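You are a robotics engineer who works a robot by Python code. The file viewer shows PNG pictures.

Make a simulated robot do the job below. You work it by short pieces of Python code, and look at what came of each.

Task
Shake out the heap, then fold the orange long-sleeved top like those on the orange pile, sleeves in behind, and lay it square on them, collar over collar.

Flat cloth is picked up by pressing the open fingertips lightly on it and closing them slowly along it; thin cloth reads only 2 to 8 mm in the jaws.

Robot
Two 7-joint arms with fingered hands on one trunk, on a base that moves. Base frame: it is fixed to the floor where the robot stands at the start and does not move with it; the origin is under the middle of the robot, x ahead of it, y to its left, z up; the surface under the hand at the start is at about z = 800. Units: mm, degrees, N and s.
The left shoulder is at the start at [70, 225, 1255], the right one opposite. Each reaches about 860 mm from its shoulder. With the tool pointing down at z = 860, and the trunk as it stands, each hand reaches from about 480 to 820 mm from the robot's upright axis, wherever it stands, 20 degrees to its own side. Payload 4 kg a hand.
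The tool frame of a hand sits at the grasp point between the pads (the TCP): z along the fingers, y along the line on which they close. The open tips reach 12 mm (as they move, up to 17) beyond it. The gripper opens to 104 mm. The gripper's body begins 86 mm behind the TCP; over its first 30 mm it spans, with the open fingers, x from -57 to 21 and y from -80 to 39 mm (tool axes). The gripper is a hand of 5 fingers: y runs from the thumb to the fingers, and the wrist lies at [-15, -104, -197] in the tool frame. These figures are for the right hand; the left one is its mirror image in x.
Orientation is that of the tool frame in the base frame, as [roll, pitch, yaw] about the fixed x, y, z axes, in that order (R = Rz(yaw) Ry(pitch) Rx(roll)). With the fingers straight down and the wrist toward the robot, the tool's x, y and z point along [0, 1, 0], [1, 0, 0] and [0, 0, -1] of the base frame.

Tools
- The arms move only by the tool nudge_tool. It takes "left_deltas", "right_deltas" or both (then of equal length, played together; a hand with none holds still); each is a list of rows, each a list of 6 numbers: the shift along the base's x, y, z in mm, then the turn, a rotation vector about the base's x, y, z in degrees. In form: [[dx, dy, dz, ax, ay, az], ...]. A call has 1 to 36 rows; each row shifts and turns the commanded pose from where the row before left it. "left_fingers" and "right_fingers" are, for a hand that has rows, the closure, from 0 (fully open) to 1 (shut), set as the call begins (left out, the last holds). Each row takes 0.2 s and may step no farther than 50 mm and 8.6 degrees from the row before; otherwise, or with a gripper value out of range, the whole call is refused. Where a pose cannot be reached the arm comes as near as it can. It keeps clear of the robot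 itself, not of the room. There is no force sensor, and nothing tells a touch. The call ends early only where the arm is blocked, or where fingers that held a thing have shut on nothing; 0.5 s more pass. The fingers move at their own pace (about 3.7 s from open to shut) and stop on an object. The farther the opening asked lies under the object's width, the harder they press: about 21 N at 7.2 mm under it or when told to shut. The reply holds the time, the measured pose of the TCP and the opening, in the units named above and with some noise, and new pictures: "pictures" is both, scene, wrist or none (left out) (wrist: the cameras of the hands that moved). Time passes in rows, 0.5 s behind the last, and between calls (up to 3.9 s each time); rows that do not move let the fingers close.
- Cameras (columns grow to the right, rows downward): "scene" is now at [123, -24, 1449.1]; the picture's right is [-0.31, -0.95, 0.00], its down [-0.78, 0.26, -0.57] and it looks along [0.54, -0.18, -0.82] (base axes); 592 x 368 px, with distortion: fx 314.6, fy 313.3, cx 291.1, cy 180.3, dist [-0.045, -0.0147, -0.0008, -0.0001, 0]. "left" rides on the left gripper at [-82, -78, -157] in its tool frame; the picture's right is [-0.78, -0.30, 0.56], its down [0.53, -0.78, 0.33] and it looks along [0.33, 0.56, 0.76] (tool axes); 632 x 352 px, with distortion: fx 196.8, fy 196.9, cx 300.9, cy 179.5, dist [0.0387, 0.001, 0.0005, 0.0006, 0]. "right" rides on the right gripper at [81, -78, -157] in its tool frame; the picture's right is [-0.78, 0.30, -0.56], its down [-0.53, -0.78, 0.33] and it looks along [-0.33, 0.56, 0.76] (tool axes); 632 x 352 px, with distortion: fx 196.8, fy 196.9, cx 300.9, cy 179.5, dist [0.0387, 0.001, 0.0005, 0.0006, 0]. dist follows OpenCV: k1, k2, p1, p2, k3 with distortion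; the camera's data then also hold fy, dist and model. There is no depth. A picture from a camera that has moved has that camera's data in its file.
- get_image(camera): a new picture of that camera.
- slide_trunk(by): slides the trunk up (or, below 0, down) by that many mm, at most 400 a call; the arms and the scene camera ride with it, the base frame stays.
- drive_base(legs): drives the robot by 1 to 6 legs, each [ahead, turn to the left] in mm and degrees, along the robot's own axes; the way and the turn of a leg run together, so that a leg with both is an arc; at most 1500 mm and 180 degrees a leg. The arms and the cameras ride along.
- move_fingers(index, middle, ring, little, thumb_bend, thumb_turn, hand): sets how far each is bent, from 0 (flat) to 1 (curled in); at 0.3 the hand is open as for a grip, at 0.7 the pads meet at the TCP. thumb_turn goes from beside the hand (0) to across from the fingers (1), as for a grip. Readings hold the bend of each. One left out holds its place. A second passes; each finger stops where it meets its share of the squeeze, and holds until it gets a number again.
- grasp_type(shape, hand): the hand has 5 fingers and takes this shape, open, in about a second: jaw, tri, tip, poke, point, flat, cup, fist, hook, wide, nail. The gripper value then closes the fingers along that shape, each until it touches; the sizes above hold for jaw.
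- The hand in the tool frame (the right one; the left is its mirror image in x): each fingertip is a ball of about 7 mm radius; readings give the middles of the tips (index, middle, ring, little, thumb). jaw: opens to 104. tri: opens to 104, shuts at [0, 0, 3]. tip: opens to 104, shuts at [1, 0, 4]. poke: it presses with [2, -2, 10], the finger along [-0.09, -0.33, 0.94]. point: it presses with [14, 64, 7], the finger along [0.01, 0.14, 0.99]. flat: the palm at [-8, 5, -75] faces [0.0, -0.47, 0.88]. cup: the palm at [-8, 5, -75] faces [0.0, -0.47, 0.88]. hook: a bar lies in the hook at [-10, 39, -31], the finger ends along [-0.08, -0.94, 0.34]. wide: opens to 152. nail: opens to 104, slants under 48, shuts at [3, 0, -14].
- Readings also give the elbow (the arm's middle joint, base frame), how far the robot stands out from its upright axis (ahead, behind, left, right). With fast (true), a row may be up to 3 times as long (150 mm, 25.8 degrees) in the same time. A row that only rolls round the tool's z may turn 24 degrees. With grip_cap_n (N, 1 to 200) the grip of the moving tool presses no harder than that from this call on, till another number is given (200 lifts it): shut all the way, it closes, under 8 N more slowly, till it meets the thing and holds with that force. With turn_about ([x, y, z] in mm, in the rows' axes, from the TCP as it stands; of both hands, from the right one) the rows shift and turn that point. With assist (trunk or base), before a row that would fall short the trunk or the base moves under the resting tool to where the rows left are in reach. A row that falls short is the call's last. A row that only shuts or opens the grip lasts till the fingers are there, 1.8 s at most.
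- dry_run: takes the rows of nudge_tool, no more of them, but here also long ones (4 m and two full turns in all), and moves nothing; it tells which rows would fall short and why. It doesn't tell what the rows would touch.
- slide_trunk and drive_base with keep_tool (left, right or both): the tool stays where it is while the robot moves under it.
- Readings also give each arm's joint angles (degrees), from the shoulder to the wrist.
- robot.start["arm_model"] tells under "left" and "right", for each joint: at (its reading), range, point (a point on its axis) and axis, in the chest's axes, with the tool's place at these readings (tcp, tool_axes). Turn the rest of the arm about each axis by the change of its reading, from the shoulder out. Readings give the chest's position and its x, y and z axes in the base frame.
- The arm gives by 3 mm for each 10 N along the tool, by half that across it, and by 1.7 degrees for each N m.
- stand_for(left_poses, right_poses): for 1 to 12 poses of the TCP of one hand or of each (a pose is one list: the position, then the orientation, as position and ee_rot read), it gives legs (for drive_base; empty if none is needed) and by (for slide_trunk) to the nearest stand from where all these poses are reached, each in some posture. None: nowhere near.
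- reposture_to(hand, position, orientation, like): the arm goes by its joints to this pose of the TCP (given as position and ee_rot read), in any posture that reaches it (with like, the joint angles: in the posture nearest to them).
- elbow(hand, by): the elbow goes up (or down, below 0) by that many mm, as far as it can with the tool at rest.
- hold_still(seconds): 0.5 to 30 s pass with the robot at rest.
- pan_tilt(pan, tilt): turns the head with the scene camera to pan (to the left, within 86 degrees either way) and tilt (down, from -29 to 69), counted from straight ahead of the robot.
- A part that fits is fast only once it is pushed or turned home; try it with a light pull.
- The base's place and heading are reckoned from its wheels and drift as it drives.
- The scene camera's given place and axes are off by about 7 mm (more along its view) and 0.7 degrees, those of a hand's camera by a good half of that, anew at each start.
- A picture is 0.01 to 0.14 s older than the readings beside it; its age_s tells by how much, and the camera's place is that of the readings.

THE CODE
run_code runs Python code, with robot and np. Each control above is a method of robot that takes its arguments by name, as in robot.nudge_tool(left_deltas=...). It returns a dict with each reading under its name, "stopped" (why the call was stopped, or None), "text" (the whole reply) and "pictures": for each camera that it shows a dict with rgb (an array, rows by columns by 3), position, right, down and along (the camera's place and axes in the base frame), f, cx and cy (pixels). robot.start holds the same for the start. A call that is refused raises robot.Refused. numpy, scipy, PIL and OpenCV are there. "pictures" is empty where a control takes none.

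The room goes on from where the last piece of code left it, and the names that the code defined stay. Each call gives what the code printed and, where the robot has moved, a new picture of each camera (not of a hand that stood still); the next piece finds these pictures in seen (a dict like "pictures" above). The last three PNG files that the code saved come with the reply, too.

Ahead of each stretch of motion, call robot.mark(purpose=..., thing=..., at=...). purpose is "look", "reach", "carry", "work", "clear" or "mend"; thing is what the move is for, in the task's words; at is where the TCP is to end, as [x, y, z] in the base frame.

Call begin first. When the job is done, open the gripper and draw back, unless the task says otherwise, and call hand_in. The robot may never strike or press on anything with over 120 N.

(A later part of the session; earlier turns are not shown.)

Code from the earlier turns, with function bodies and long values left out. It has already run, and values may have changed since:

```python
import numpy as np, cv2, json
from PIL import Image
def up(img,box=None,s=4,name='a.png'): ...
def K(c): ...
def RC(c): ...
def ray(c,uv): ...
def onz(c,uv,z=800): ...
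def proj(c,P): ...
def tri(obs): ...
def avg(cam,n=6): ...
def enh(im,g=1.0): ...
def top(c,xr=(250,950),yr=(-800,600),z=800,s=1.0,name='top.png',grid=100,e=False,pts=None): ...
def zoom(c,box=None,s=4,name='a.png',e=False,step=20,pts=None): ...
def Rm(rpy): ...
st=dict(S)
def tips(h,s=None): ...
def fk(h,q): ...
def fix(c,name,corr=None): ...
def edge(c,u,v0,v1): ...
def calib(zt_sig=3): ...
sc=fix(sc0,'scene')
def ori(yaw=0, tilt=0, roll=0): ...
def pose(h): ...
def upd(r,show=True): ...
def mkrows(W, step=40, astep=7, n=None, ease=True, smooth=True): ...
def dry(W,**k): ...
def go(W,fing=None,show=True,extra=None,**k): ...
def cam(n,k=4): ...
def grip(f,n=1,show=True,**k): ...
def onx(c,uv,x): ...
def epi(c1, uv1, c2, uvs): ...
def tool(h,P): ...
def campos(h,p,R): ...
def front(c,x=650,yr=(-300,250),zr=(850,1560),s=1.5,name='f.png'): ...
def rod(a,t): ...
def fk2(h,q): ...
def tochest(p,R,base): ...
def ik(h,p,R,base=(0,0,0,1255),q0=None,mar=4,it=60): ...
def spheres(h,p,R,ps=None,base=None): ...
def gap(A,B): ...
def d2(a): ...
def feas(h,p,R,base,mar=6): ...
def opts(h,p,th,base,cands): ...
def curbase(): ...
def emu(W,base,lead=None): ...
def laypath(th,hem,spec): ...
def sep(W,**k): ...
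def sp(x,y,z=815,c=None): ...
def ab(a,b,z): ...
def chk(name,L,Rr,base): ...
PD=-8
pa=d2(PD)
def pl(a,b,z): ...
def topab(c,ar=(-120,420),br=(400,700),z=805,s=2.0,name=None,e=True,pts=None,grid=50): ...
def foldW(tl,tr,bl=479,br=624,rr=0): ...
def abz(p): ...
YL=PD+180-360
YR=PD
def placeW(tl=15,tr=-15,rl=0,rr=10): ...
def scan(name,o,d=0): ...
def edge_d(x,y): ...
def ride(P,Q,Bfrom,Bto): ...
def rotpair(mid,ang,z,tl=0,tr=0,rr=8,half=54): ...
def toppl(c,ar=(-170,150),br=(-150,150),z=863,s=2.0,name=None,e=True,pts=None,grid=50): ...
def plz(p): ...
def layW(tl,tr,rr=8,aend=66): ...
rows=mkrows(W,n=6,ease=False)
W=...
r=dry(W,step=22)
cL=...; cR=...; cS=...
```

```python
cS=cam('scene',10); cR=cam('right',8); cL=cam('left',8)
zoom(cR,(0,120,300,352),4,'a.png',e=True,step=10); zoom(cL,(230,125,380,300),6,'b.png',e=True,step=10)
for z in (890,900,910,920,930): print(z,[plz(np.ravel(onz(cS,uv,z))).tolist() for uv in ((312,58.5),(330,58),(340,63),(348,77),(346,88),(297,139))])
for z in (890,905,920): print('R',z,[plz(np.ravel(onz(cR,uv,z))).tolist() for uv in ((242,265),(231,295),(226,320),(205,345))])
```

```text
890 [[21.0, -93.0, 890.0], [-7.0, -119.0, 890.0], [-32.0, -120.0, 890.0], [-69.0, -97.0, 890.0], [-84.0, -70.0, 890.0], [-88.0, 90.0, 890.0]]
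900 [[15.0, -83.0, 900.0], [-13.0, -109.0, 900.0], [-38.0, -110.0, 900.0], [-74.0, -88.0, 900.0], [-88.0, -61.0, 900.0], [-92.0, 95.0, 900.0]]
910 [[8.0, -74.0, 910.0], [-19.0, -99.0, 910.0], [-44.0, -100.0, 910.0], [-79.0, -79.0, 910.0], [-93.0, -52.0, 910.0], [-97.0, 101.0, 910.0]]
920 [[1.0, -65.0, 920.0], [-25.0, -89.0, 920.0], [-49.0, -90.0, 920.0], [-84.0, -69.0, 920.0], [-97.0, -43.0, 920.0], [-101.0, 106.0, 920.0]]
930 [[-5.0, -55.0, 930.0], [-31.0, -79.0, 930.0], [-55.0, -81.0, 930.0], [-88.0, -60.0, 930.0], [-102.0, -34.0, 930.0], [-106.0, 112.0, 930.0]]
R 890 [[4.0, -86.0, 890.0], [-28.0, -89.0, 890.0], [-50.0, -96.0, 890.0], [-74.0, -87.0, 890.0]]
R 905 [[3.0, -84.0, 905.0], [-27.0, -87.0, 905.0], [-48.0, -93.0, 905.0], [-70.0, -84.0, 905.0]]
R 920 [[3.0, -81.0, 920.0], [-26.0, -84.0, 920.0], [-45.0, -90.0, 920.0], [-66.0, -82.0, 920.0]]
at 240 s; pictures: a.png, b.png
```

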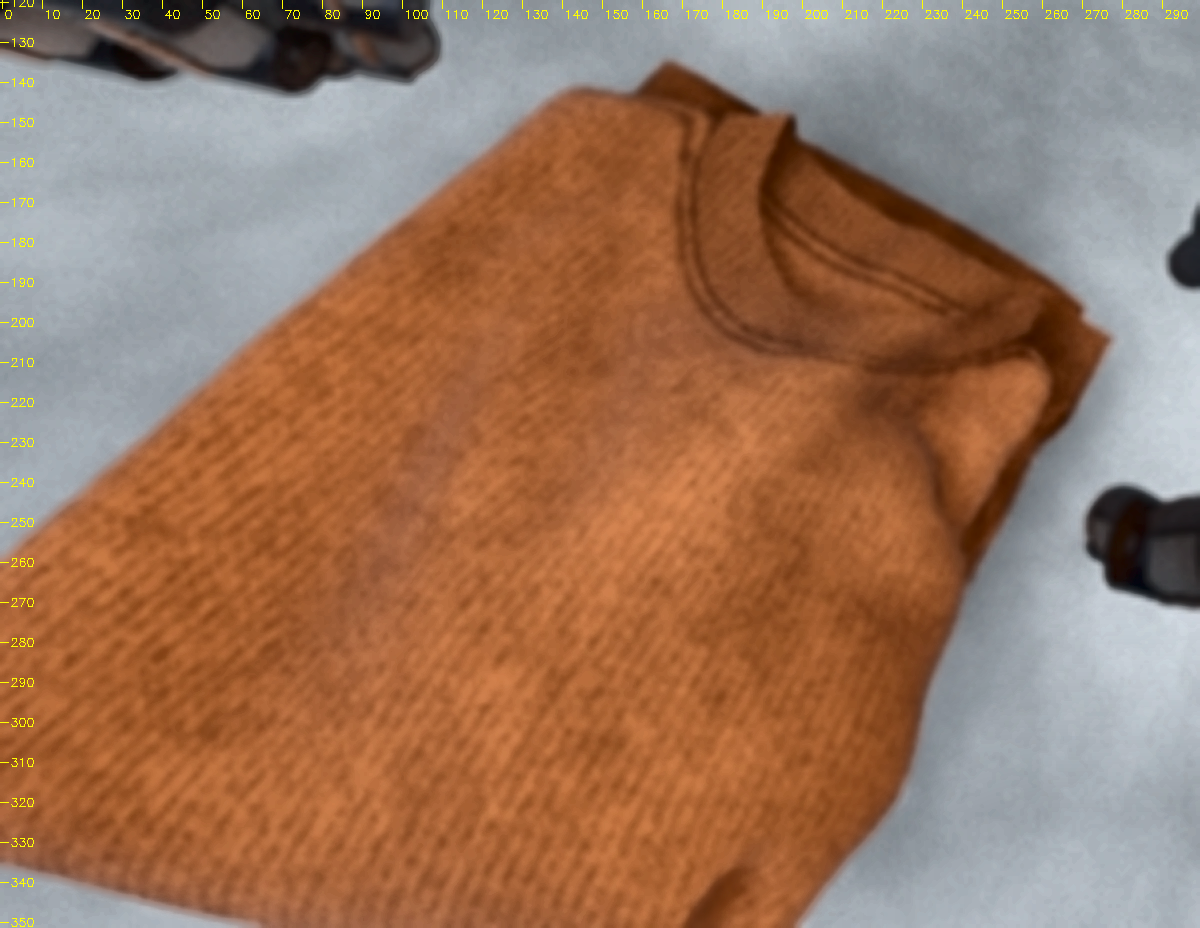

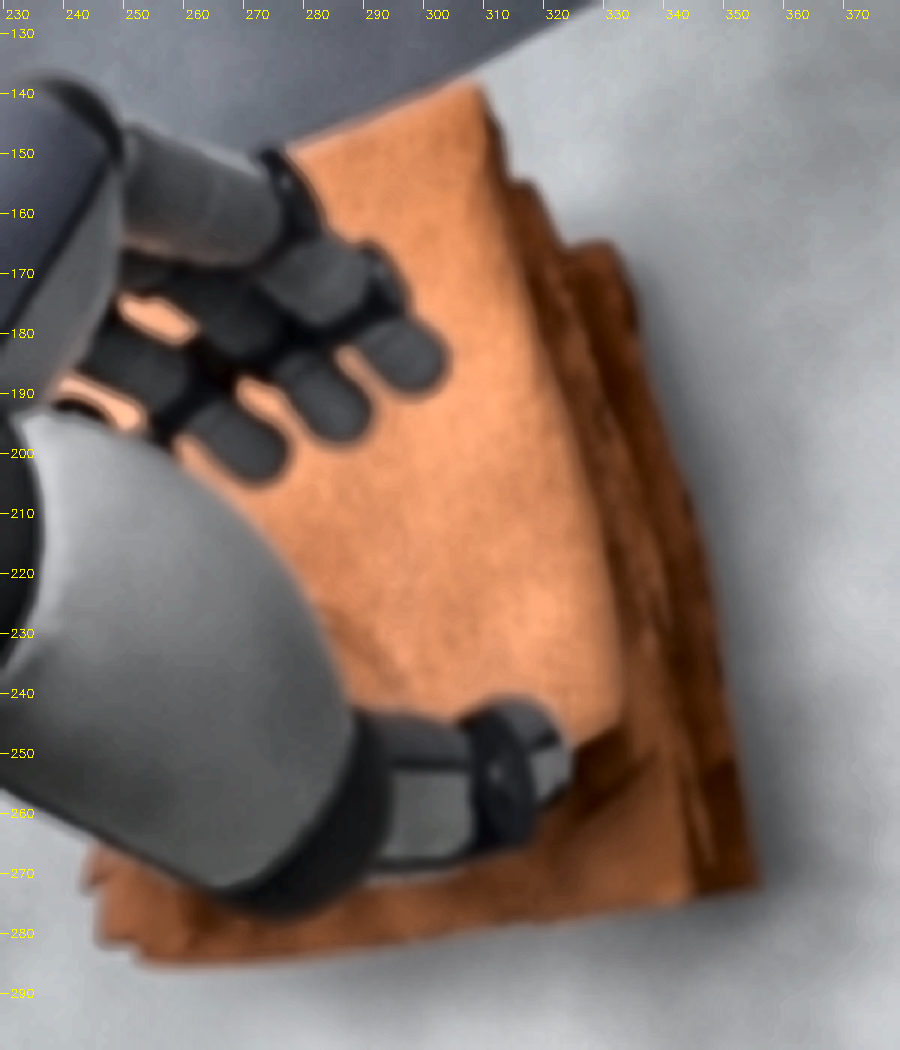

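```python
def palm(a,b,z,yaw=PD-10,tilt=28,roll=0):
    R=ori(yaw,tilt,roll); return (pl(a,b,z)-R@np.array([-8,5,-75.]),R)
Lrest=(np.array([545,-215,1010.]),ori(-130,5,0))
pL,RL=pose('left')
Wp={'left':[((pL+Lrest[0])/2+[0,0,10],ori(-153,2)),Lrest,Lrest],'right':[palm(-40,-65,985,tilt=20),palm(-58,-55,945),palm(-58,-55,880)]}
print([plz(w[0]) for w in Wp['right']])
r=dry(Wp,step=30)
for l,r_ in zip(Wp['left'],Wp['right']): chk('',l,r_,curbase())
P,R=Wp['right'][-1]
for nm,v in (('wrist',[-15,-104,-197]),('cam',[81,-78,-157]),('body',[0,-80,-116]),('body2',[0,-52,-86])): print(nm,plz(P+R@np.array(v,float)))
```

```text
[array([-18., -61., 913.]), array([-26., -52., 876.]), array([-26., -52., 811.])]
12 rows: every row is in reach
left fingertips at the last pose, as now bent (base frame): [[518.0, -237.0, 1010.0], [531.0, -248.0, 1010.0], [545.0, -259.0, 1014.0], [554.0, -269.0, 1026.0], [566.0, -190.0, 1005.0]]
right fingertips at the last pose, as now bent (base frame): [[405.0, -539.0, 823.0], [400.0, -556.0, 823.0], [394.0, -571.0, 828.0], [385.0, -584.0, 839.0], [347.0, -527.0, 793.0]]
    True True gap 183 [ 52.  43. -31. 100.  98. -98. -48.] [ 38.  24. -37.  99.  42. -57.   2.]
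    True True gap 276 [ 27.  64. -10. 118. 102. -83. -34.] [ 29.  28. -38. 101.  40. -41.   1.]
    True True gap 294 [ 27.  64. -10. 118. 102. -83. -34.] [ 27.  28. -43.  93.  40. -30.  -2.]
wrist [-210.  -35.  937.]
cam [-153.   52.  913.]
body [-149.  -31.  876.]
body2 [-111.  -37.  863.]
at 240 s; pictures: scene
```

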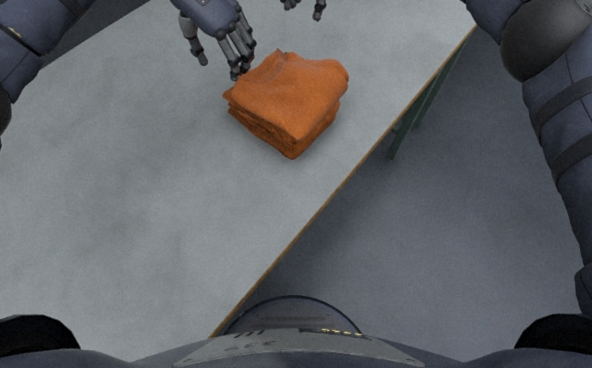

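```python
robot.mark(purpose='work',thing='orange long-sleeved top',at=Wp['right'][-1][0].round(0).tolist())
r=upd(robot.grasp_type(shape='flat',hand='right'))
print(st['right_shape'],st['right_bend'],st['right_fingertips'])
P,R=Wp['right'][-1]
print([plz(P+R@np.array(v,float)).tolist() for v in st['right_fingertips']])
```

```text
t 240.4 stopped: None | chest [98.5, 0.1, 1182.5] base [99.4, -1.7, -57.8]
  left [492.7, -388.8, 984.0] [179.9, 0.1, -86.0] w 49.9 q [73.4, 31.1, -61.3, 75.0, 107.3, -96.3, -73.5] elb [608.0, -95.0, 1108.0]
  right [449.9, -589.9, 989.7] [-174.9, -8.3, 81.2] w 95.9 q [84.0, 10.5, -72.1, 46.3, 89.9, -69.1, -14.7] elb [84.0, -477.0, 1153.9]
flat [0.03, 0.02, 0.03, 0.08, 0.73, 0.14] [[12.7, 94.1, -22.3], [-10.9, 104.1, -16.6], [-31.8, 94.4, -19.6], [-54.3, 71.3, -30.9], [43.3, 53.9, -44.9]]
[[47.0, -53.0, 875.0], [55.0, -78.0, 875.0], [41.0, -97.0, 873.0], [12.0, -114.0, 872.0], [7.0, -14.0, 876.0]]
at 240 s; pictures: scene, right
```

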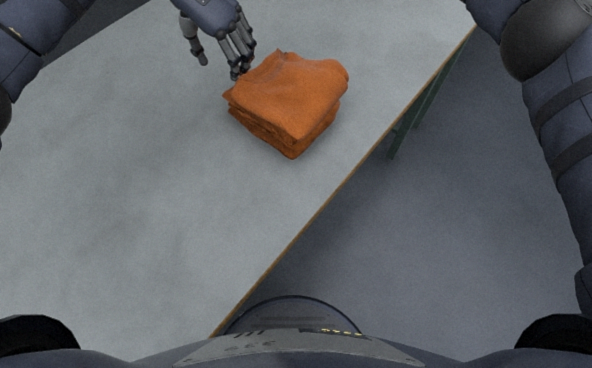

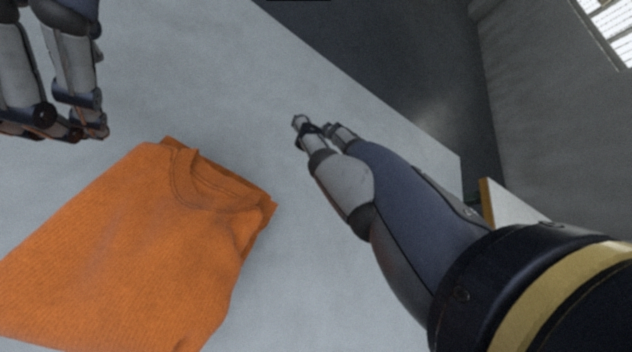

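```python
kw=dict(yaw=PD-4,tilt=32)
Wp={'left':[((pL+Lrest[0])/2+[0,0,10],ori(-153,2)),Lrest],'right':[palm(-35,-68,1000,yaw=PD-2,tilt=20),palm(-48,-60,945,**kw)]}
r=dry(Wp,step=30)
if 'every row' in r['text']:
    go(Wp,step=30)
    print([plz(t).tolist() for t in tips('right')], st['right_bend'])
    cS=cam('scene',6); cR=cam('right')
    zoom(cS,(190,10,450,200),4.5,'a.png',e=True,step=10); zoom(cR,(100,60,460,352),3,'b.png',e=True)
```

```text
9 rows: every row is in reach
left fingertips at the last pose, as now bent (base frame): [[519.0, -237.0, 1010.0], [532.0, -248.0, 1010.0], [545.0, -259.0, 1014.0], [555.0, -269.0, 1026.0], [566.0, -190.0, 1005.0]]
right fingertips at the last pose, as now bent (base frame): [[457.0, -542.0, 947.0], [463.0, -567.0, 948.0], [449.0, -585.0, 947.0], [420.0, -602.0, 943.0], [418.0, -501.0, 946.0]]
t 242.7 stopped: None | chest [98.4, 0.1, 1180.2] base [99.4, -1.7, -57.8]
  left [544.4, -215.0, 1010.9] [174.9, -0.1, -40.2] w 49.9 q [57.0, 80.1, -50.4, 118.2, 114.4, -65.0, -40.3] elb [635.0, 176.0, 1152.0]
  right [387.7, -540.8, 878.3] [148.0, 0.0, 77.9] w 0.0 q [50.2, 39.6, -68.4, 95.5, 44.9, -18.9, 16.1] elb [-109.0, -460.0, 1015.0]
[[56.0, -49.0, 950.0], [65.0, -70.0, 952.0], [55.0, -93.0, 950.0], [28.0, -114.0, 949.0], [14.0, -15.0, 948.0]] [0.0, 0.0, 0.0, 0.0, 0.32, 0.0]
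at 243 s; pictures: scene, right, left, a.png, b.png
```

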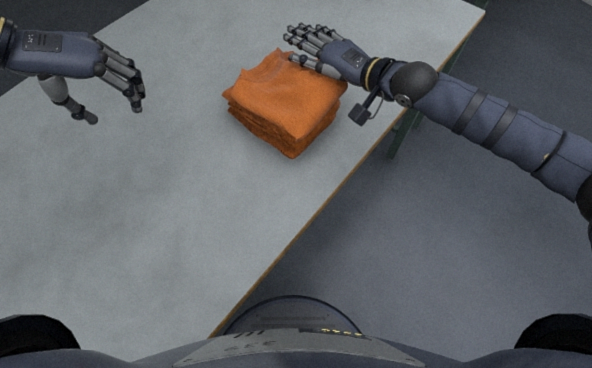

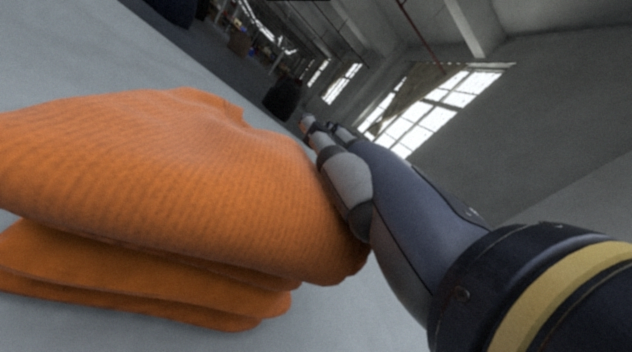

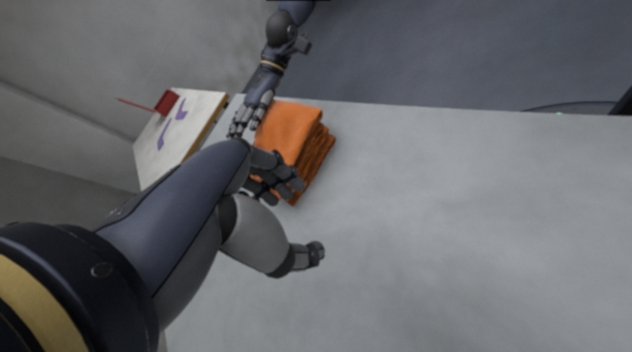

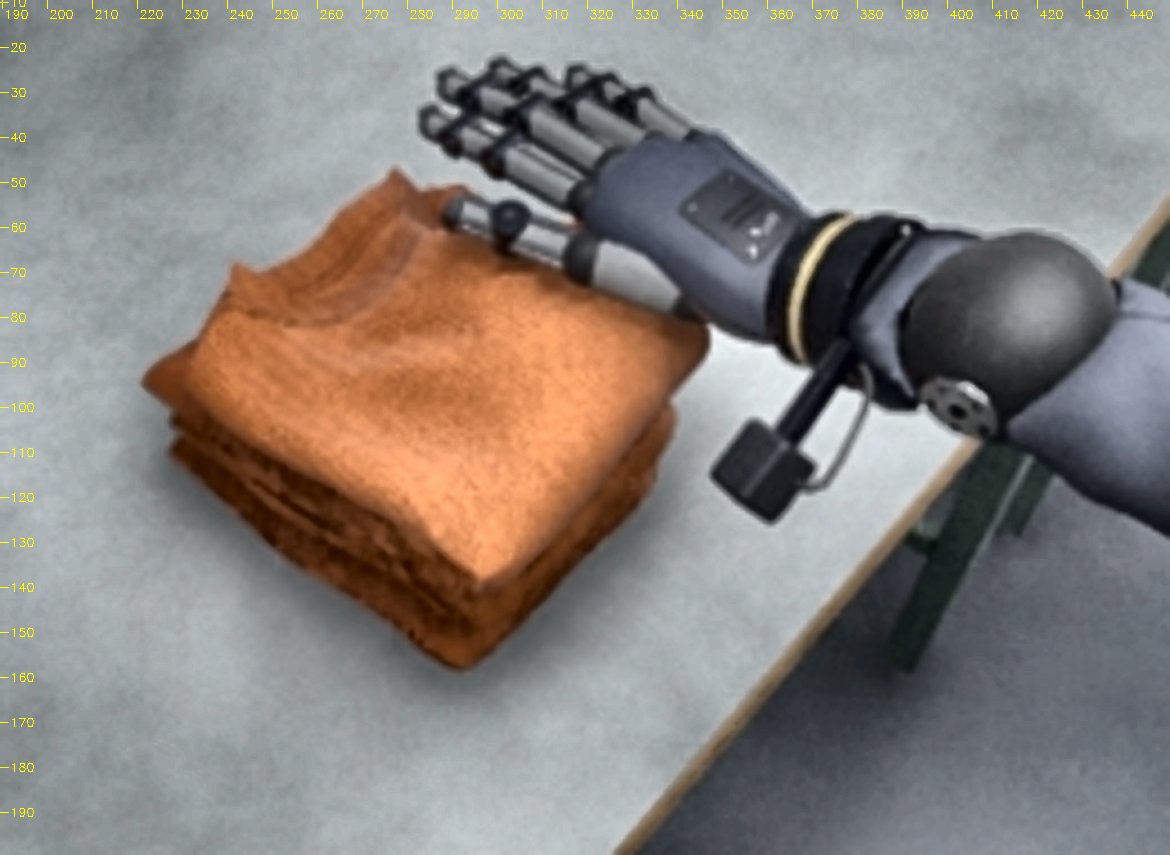

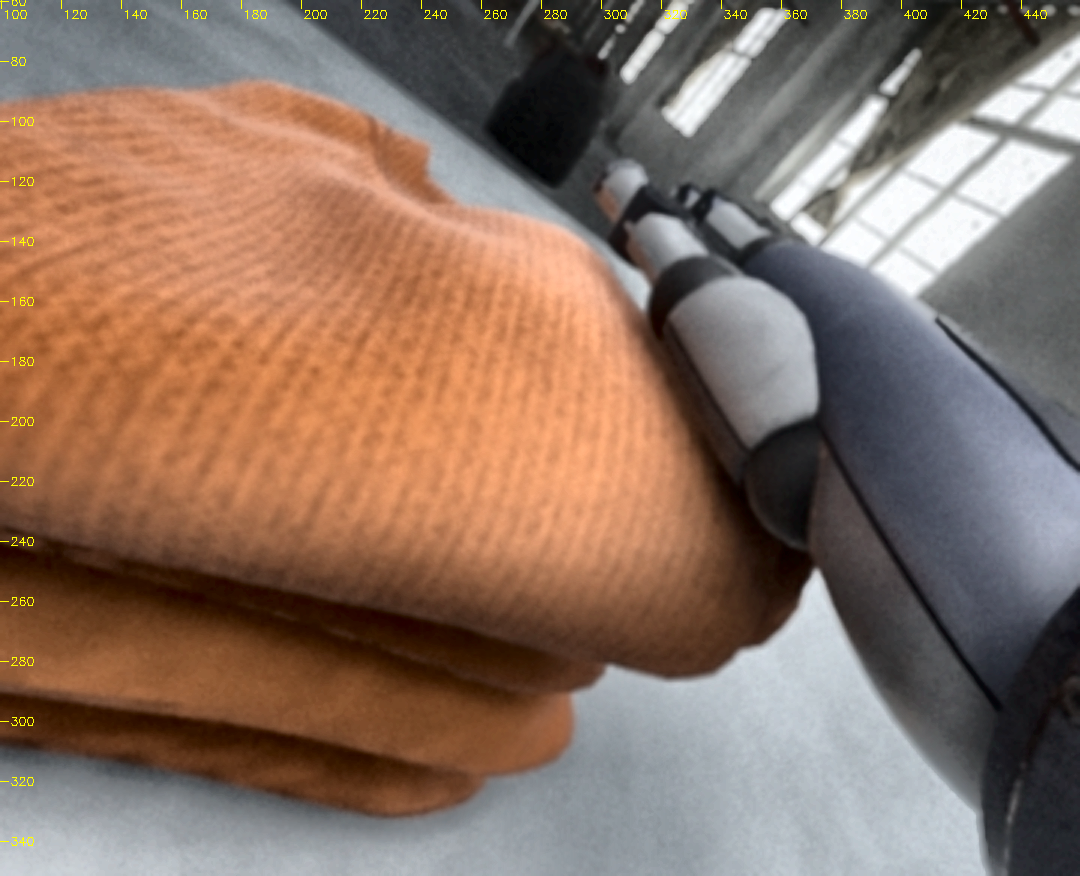

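```python
W={'right':[palm(-48,-60,880,**kw)]}
go(W,step=14)
print(plz(pose('right')[0]),plz(W['right'][0][0]),[plz(t).tolist() for t in tips('right')])
cS=cam('scene',6); cR=cam('right')
zoom(cS,(190,10,450,200),4.5,'a.png',e=True,step=10)
```

```text
t 244.6 stopped: None | chest [96.2, 3.8, 1180.4] base [99.4, -1.7, -57.8]
  left [543.0, -212.3, 1011.7] [174.9, -0.3, -40.3] w 49.9 q [56.9, 80.0, -50.5, 118.0, 114.4, -65.0, -40.4] elb [635.0, 175.0, 1152.0]
  right [389.7, -537.2, 833.5] [147.8, -0.8, 78.3] w 0.0 q [48.7, 37.3, -72.4, 88.9, 45.8, -11.7, 14.0] elb [-100.0, -455.0, 1004.0]
[-11. -51. 834.] [-12. -54. 814.] [[57.0, -46.0, 906.0], [67.0, -67.0, 907.0], [56.0, -89.0, 905.0], [30.0, -110.0, 904.0], [13.0, -13.0, 905.0]]
at 245 s; pictures: scene, right, a.png
```

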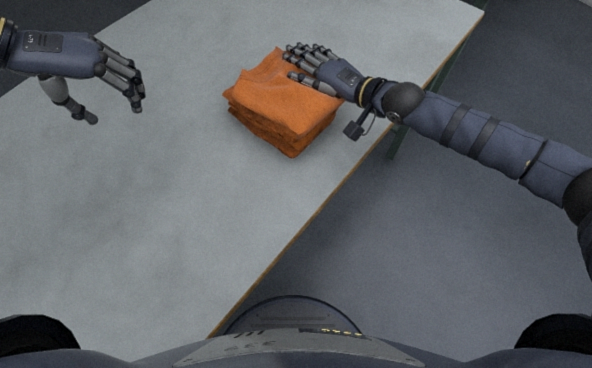

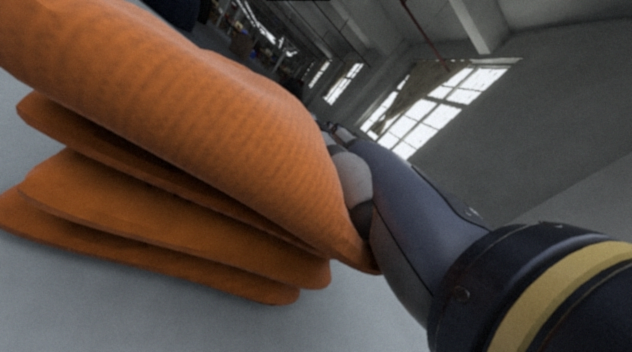

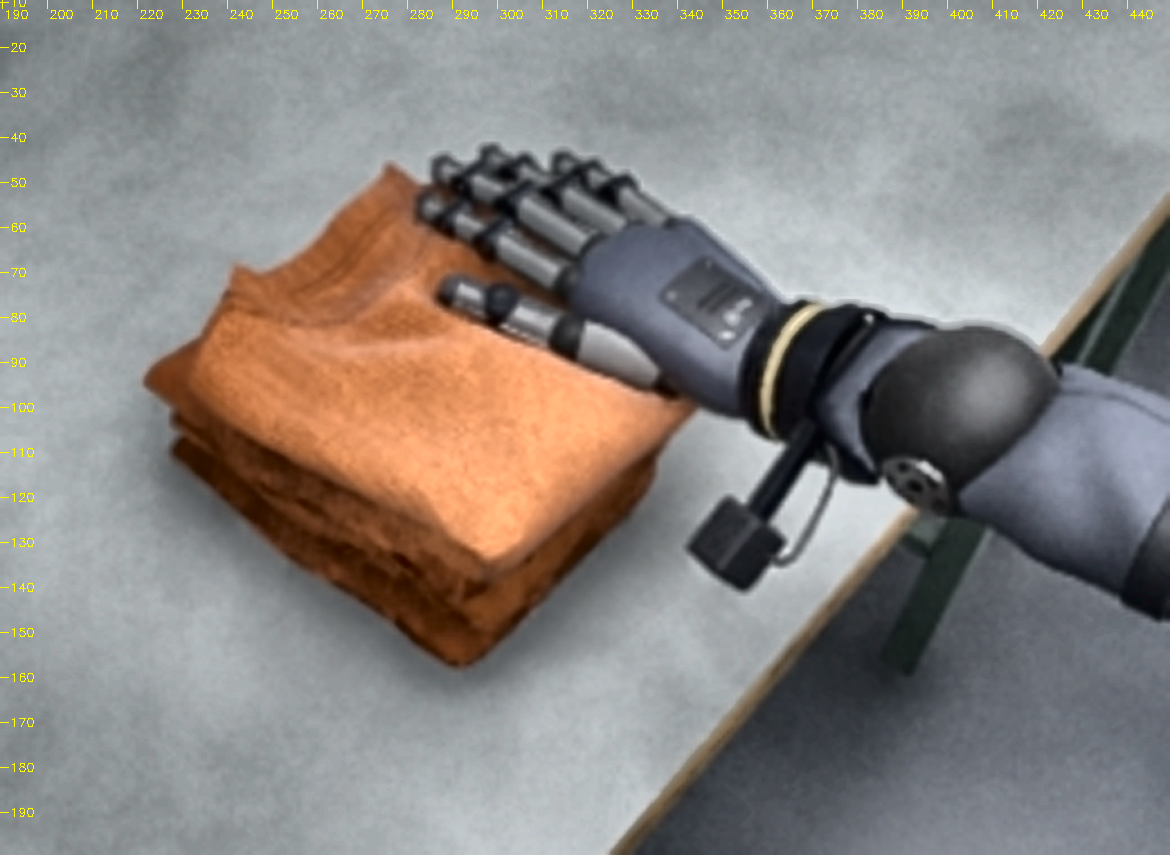

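```python
print(st['text'][:300])
robot.mark(purpose='clear',thing='orange long-sleeved top',at=[300,-620,960])
p,R=pose('right')
rows=[[0,0,z,0,0,0] for z in (8,14,18,22,24)]+[[-6*pa[0],-6*pa[1]-8,22,0,0,0],[-14,-16,18,0,0,0],[-18,-20,12,0,0,0],[-14,-16,6,0,0,0],[-6,-7,2,0,0,0]]
rr_=robot.dry_run(right_deltas=rows); print(rr_['text'][:200])
r=upd(robot.nudge_tool(right_deltas=rows))
cS=cam('scene',8); cR=cam('right'); cL=cam('left')
zoom(cS,(190,10,390,190),6,'a.png',e=True,step=10); zoom(cR,(0,40,400,352),3,'b.png',e=True); zoom(cL,(230,80,360,220),7,'c.png',e=True)
```

```text
time_s: 244.6
left_position: [543.0, -212.3, 1011.7]
left_ee_rot: [174.9, -0.3, -40.3]
left_gripper_width: 49.9
left_shape: jaw
left_bend: [0.5, 0.5, 0.5, 0.5, 0.52, 1.0]
left_fingertips: [[-5.4, 32.7, 3.6], [10.8, 33.5, 3.6], [27.9, 33.1, 0.1], [41.8, 35.5, -12.0], [0.0, -33.9, 3.2]]
left_joint ang
every row is in reach
right fingertips at the last pose, as now bent (base frame): [[400.0, -609.0, 1032.0], [406.0, -632.0, 1033.0], [393.0, -652.0, 1032.0], [364.0, -669.0, 1031.0], [361.0, -571.0, 
t 247.8 stopped: None | chest [98.4, 0.2, 1180.1] base [99.4, -1.7, -57.8]
  left [544.3, -215.4, 1010.8] [174.9, -0.1, -40.2] w 49.9 q [57.1, 79.9, -50.4, 118.1, 114.3, -65.1, -40.2] elb [635.0, 175.0, 1151.0]
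  right [331.1, -605.1, 959.2] [147.8, 0.0, 78.1] w 0.0 q [69.0, 52.0, -80.2, 95.9, 85.2, -15.4, -9.3] elb [-155.0, -485.0, 1105.0]
at 248 s; pictures: scene, right, left, a.png, b.png, c.png
```

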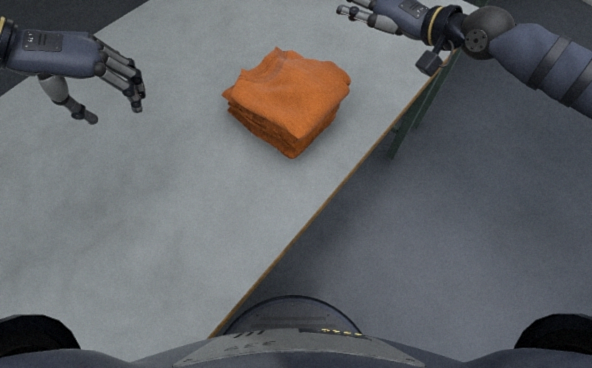

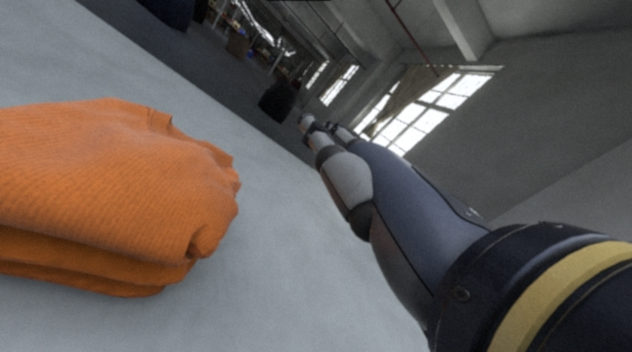

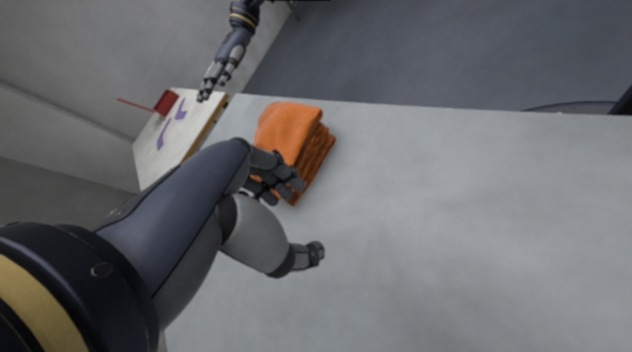

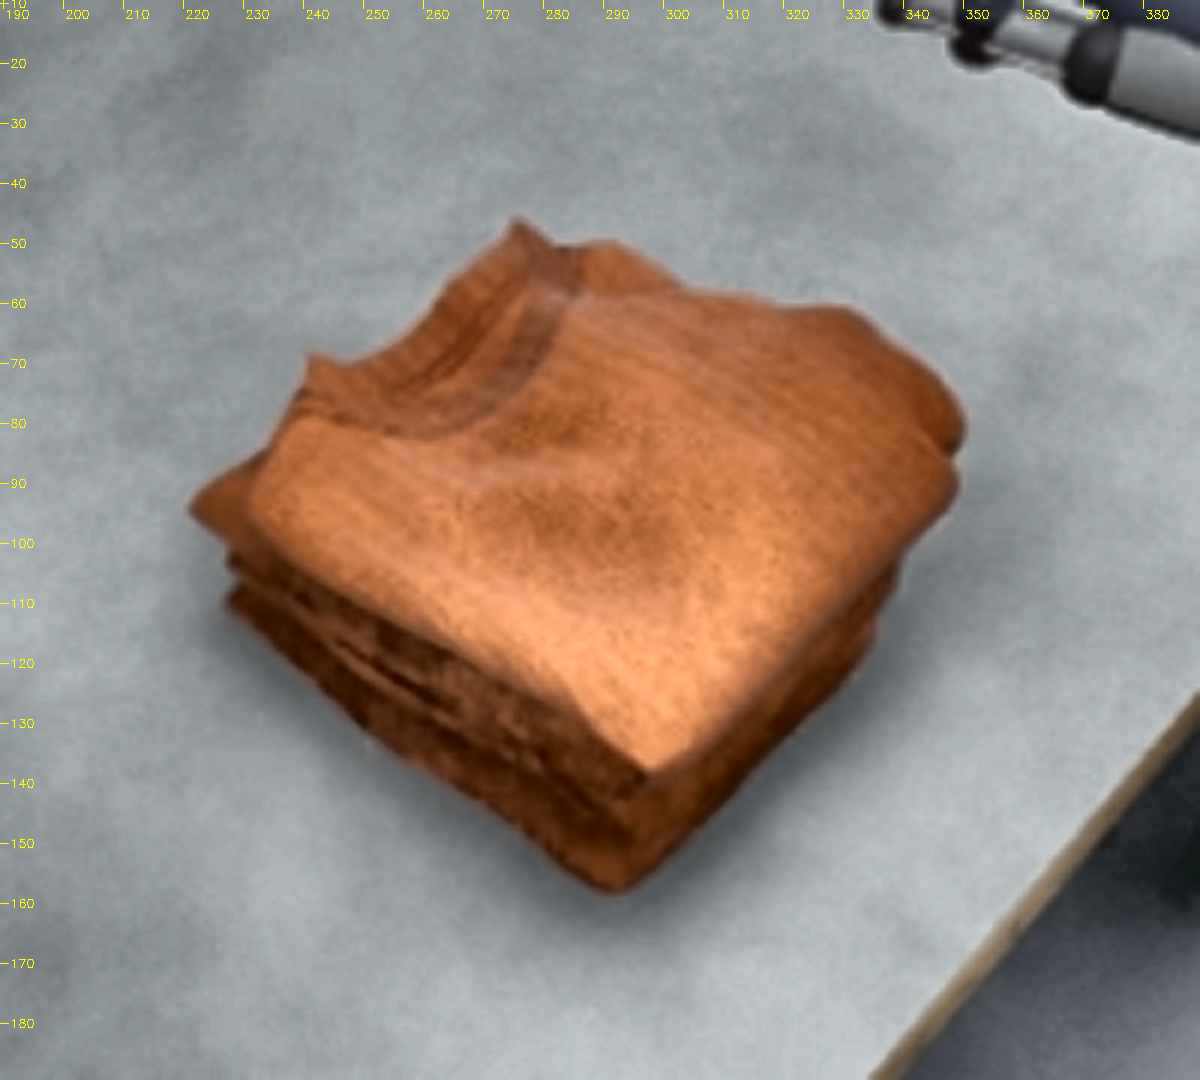

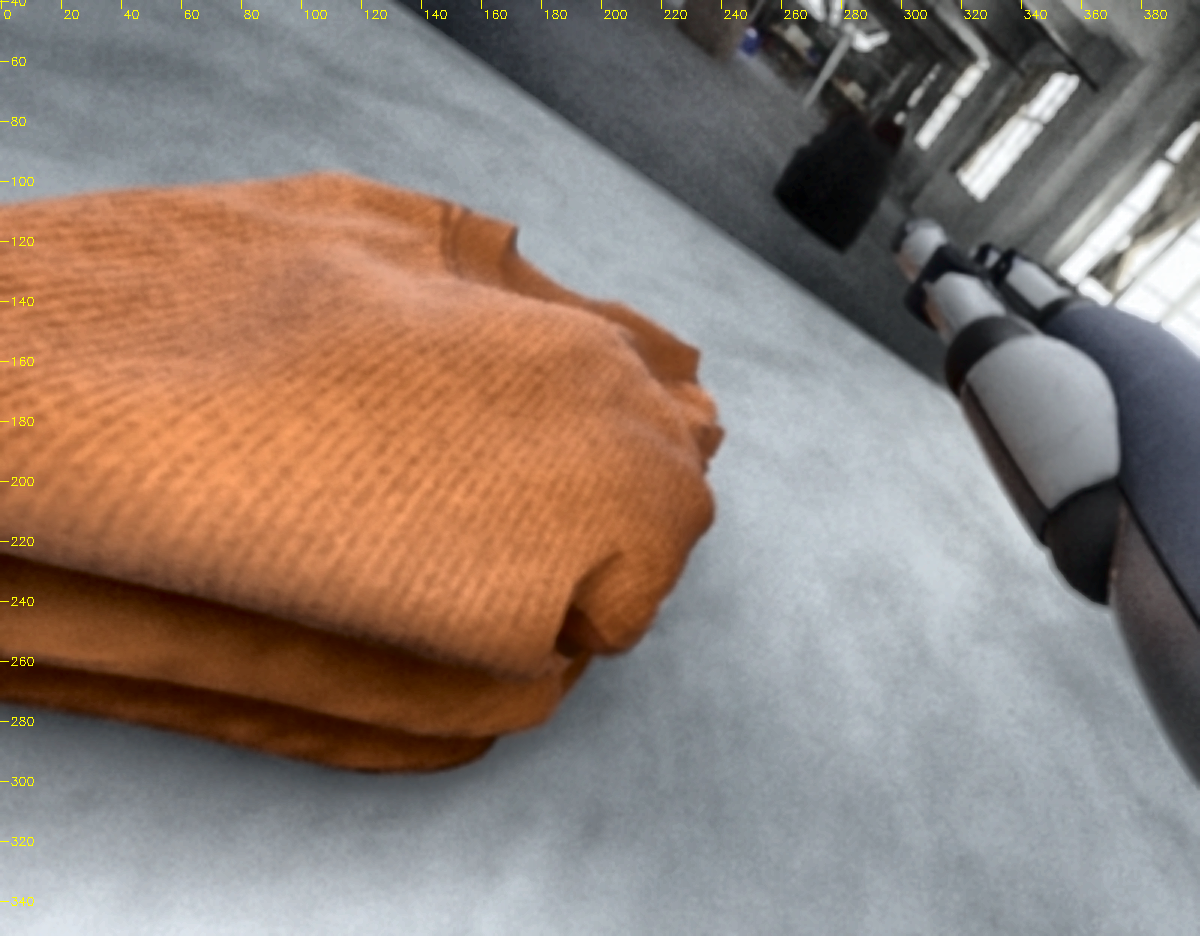

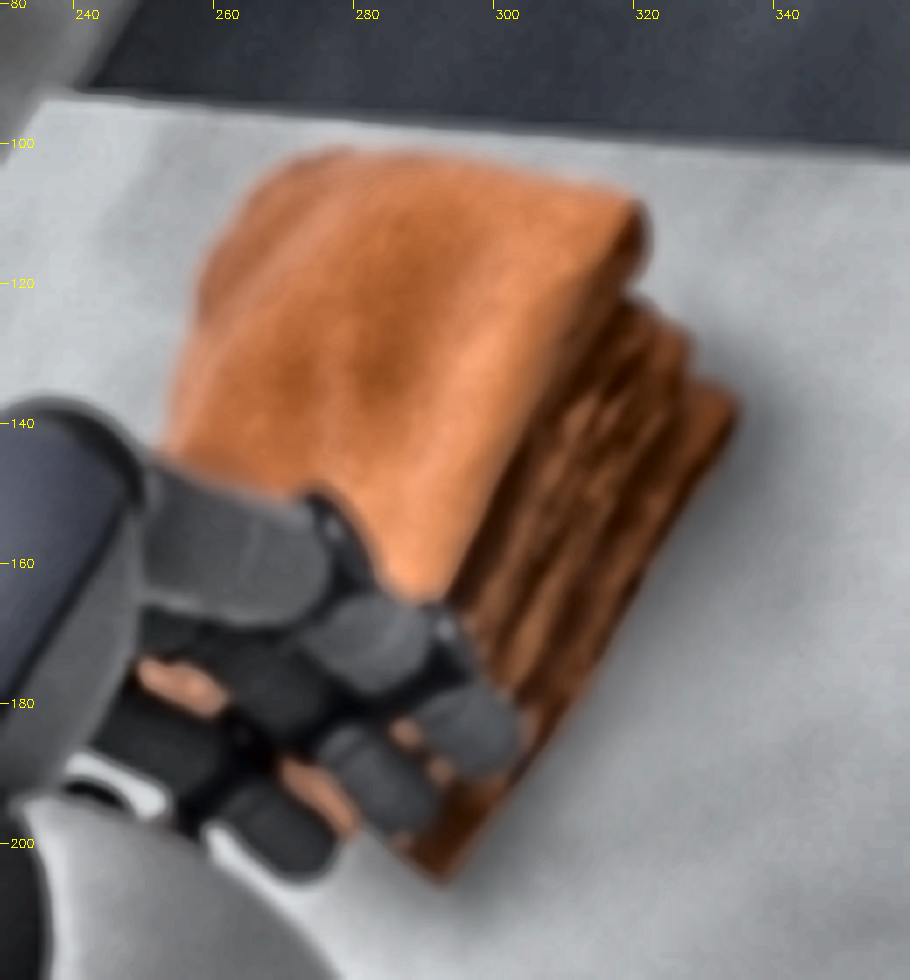

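```python
for nm,obs in (('left neck',[(cS,(241,68.5)),(cR,(171.5,114.5))]),('right neck',[(cS,(275.5,46)),(cR,(232,156))]),('left fold corner',[(cS,(297.5,138.5)),(cL,(320,108.5))]),('right kink',[(cS,(347,85.5)),(cR,(187,256))]),('right shoulder',[(cS,(291,49.5)),(cR,(238,176))]),('pile bottom far-left',[(cS,(227,110)),(cL,(293,205.5))]),('pile bottom near-left',[(cS,(291.5,158)),(cL,(335,138))])):
    p,e=tri(obs); print(nm,plz(p),e)
Image.fromarray(np.hstack([toppl(cS,s=2,z=893),toppl(sc,s=2,z=863)])).save('a.png')
print(st['left_gripper_width'],st['right_shape'],st['right_bend'],[plz(t).tolist() for t in tips('right')])
```

```text
left neck [107.  35. 901.] [0.7, 0.7]
right neck [ 98. -63. 898.] [0.2, 0.2]
left fold corner [-90.  91. 894.] [1.2, 1.2]
right kink [-89. -65. 899.] [1.8, 1.8]
right shoulder [ 74. -85. 887.] [0.9, 0.9]
pile bottom far-left [120.  86. 806.] [0.6, 0.6]
pile bottom near-left [-74.  89. 805.] [0.2, 0.2]
49.9 flat [0.0, 0.0, 0.0, 0.0, 0.32, 0.0] [[9.0, -120.0, 1032.0], [18.0, -142.0, 1033.0], [8.0, -164.0, 1031.0], [-19.0, -185.0, 1030.0], [-34.0, -87.0, 1029.0]]
at 248 s; pictures: a.png
```

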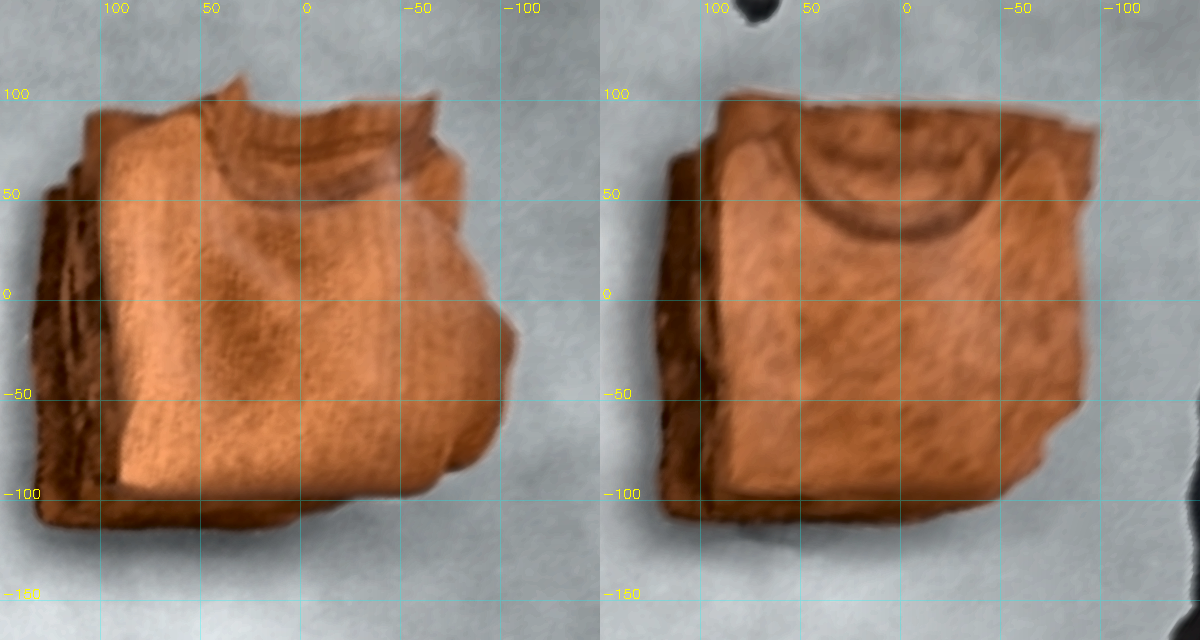

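```python
p,R=pose('right'); pL,RL=pose('left')
W={'right':[(p+[-25,-25,75],R)],'left':[(pL+[0,25,30],RL)]}
r=dry(W,step=25)
if 'every row' in r['text']:
    robot.mark(purpose='clear',thing='orange long-sleeved top',at=W['right'][0][0].round(0).tolist())
    go(W,{'left':0.0},step=25,show=False)
    r=upd(robot.grasp_type(shape='jaw',hand='right'))
    cS=cam('scene',8); zoom(cS,(190,10,390,190),6,'a.png',step=10)
```

```text
5 rows: every row is in reach
left fingertips at the last pose, as now bent (base frame): [[519.0, -212.0, 1040.0], [532.0, -223.0, 1040.0], [545.0, -234.0, 1044.0], [555.0, -244.0, 1056.0], [566.0, -165.0, 1035.0]]
right fingertips at the last pose, as now bent (base frame): [[375.0, -634.0, 1107.0], [381.0, -657.0, 1108.0], [368.0, -677.0, 1107.0], [339.0, -694.0, 1106.0], [337.0, -595.0, 1105.0]]
t 250.3 stopped: None | chest [98.4, 0.1, 1180.9] base [99.4, -1.7, -57.8]
  left [544.8, -190.1, 1040.9] [174.9, -0.1, -39.7] w 95.0 q [58.4, 85.2, -47.7, 120.4, 119.4, -67.2, -40.4] elb [626.0, 199.0, 1170.0]
  right [306.0, -630.0, 1034.0] [147.8, 0.0, 78.1] w 99.5 q [74.8, 55.9, -75.3, 95.7, 98.5, -24.6, -17.9] elb [-173.0, -484.0, 1133.0]
at 252 s; pictures: scene, right, left, a.png
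```

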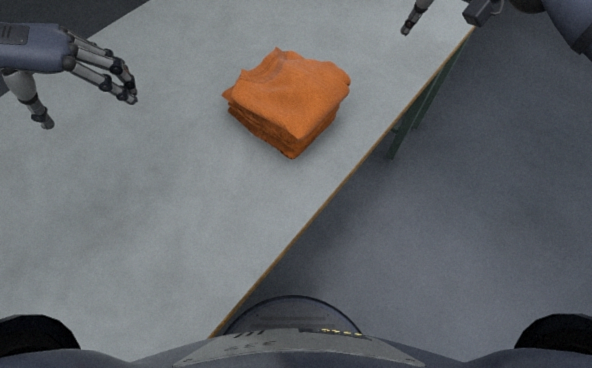

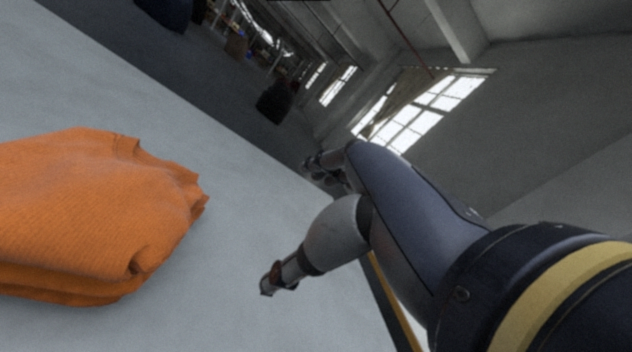

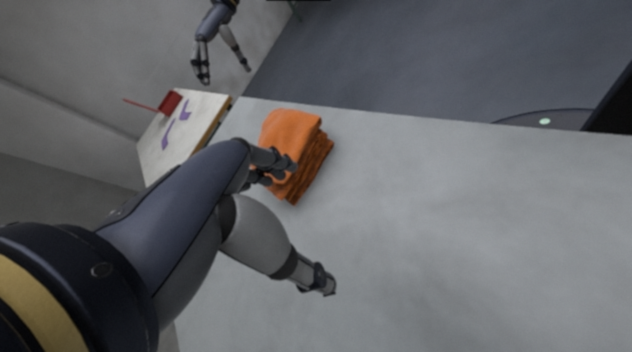

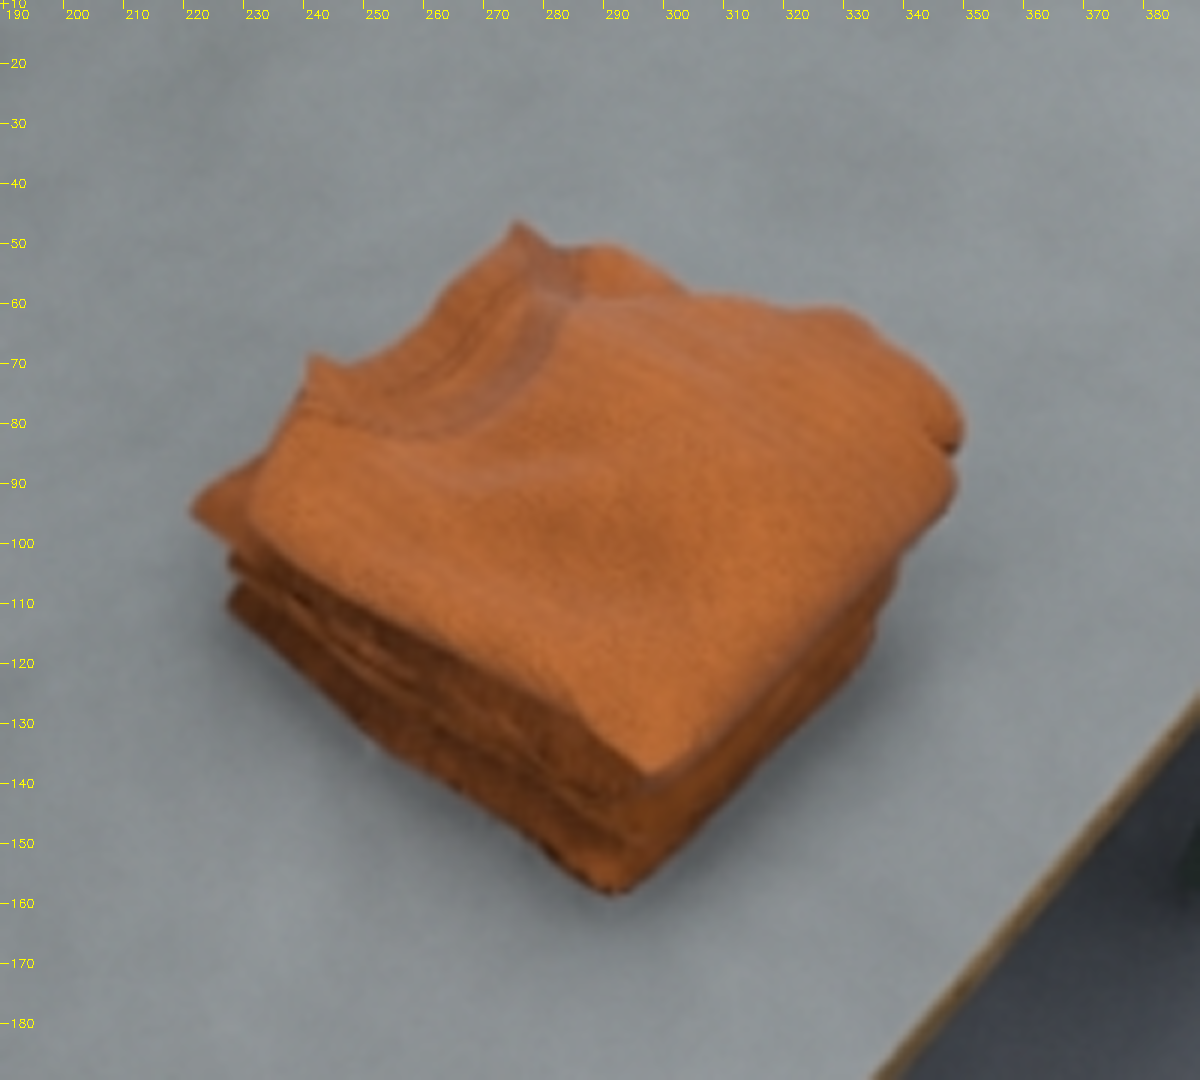

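Request:
hand_in()

```text
Handed in.
```

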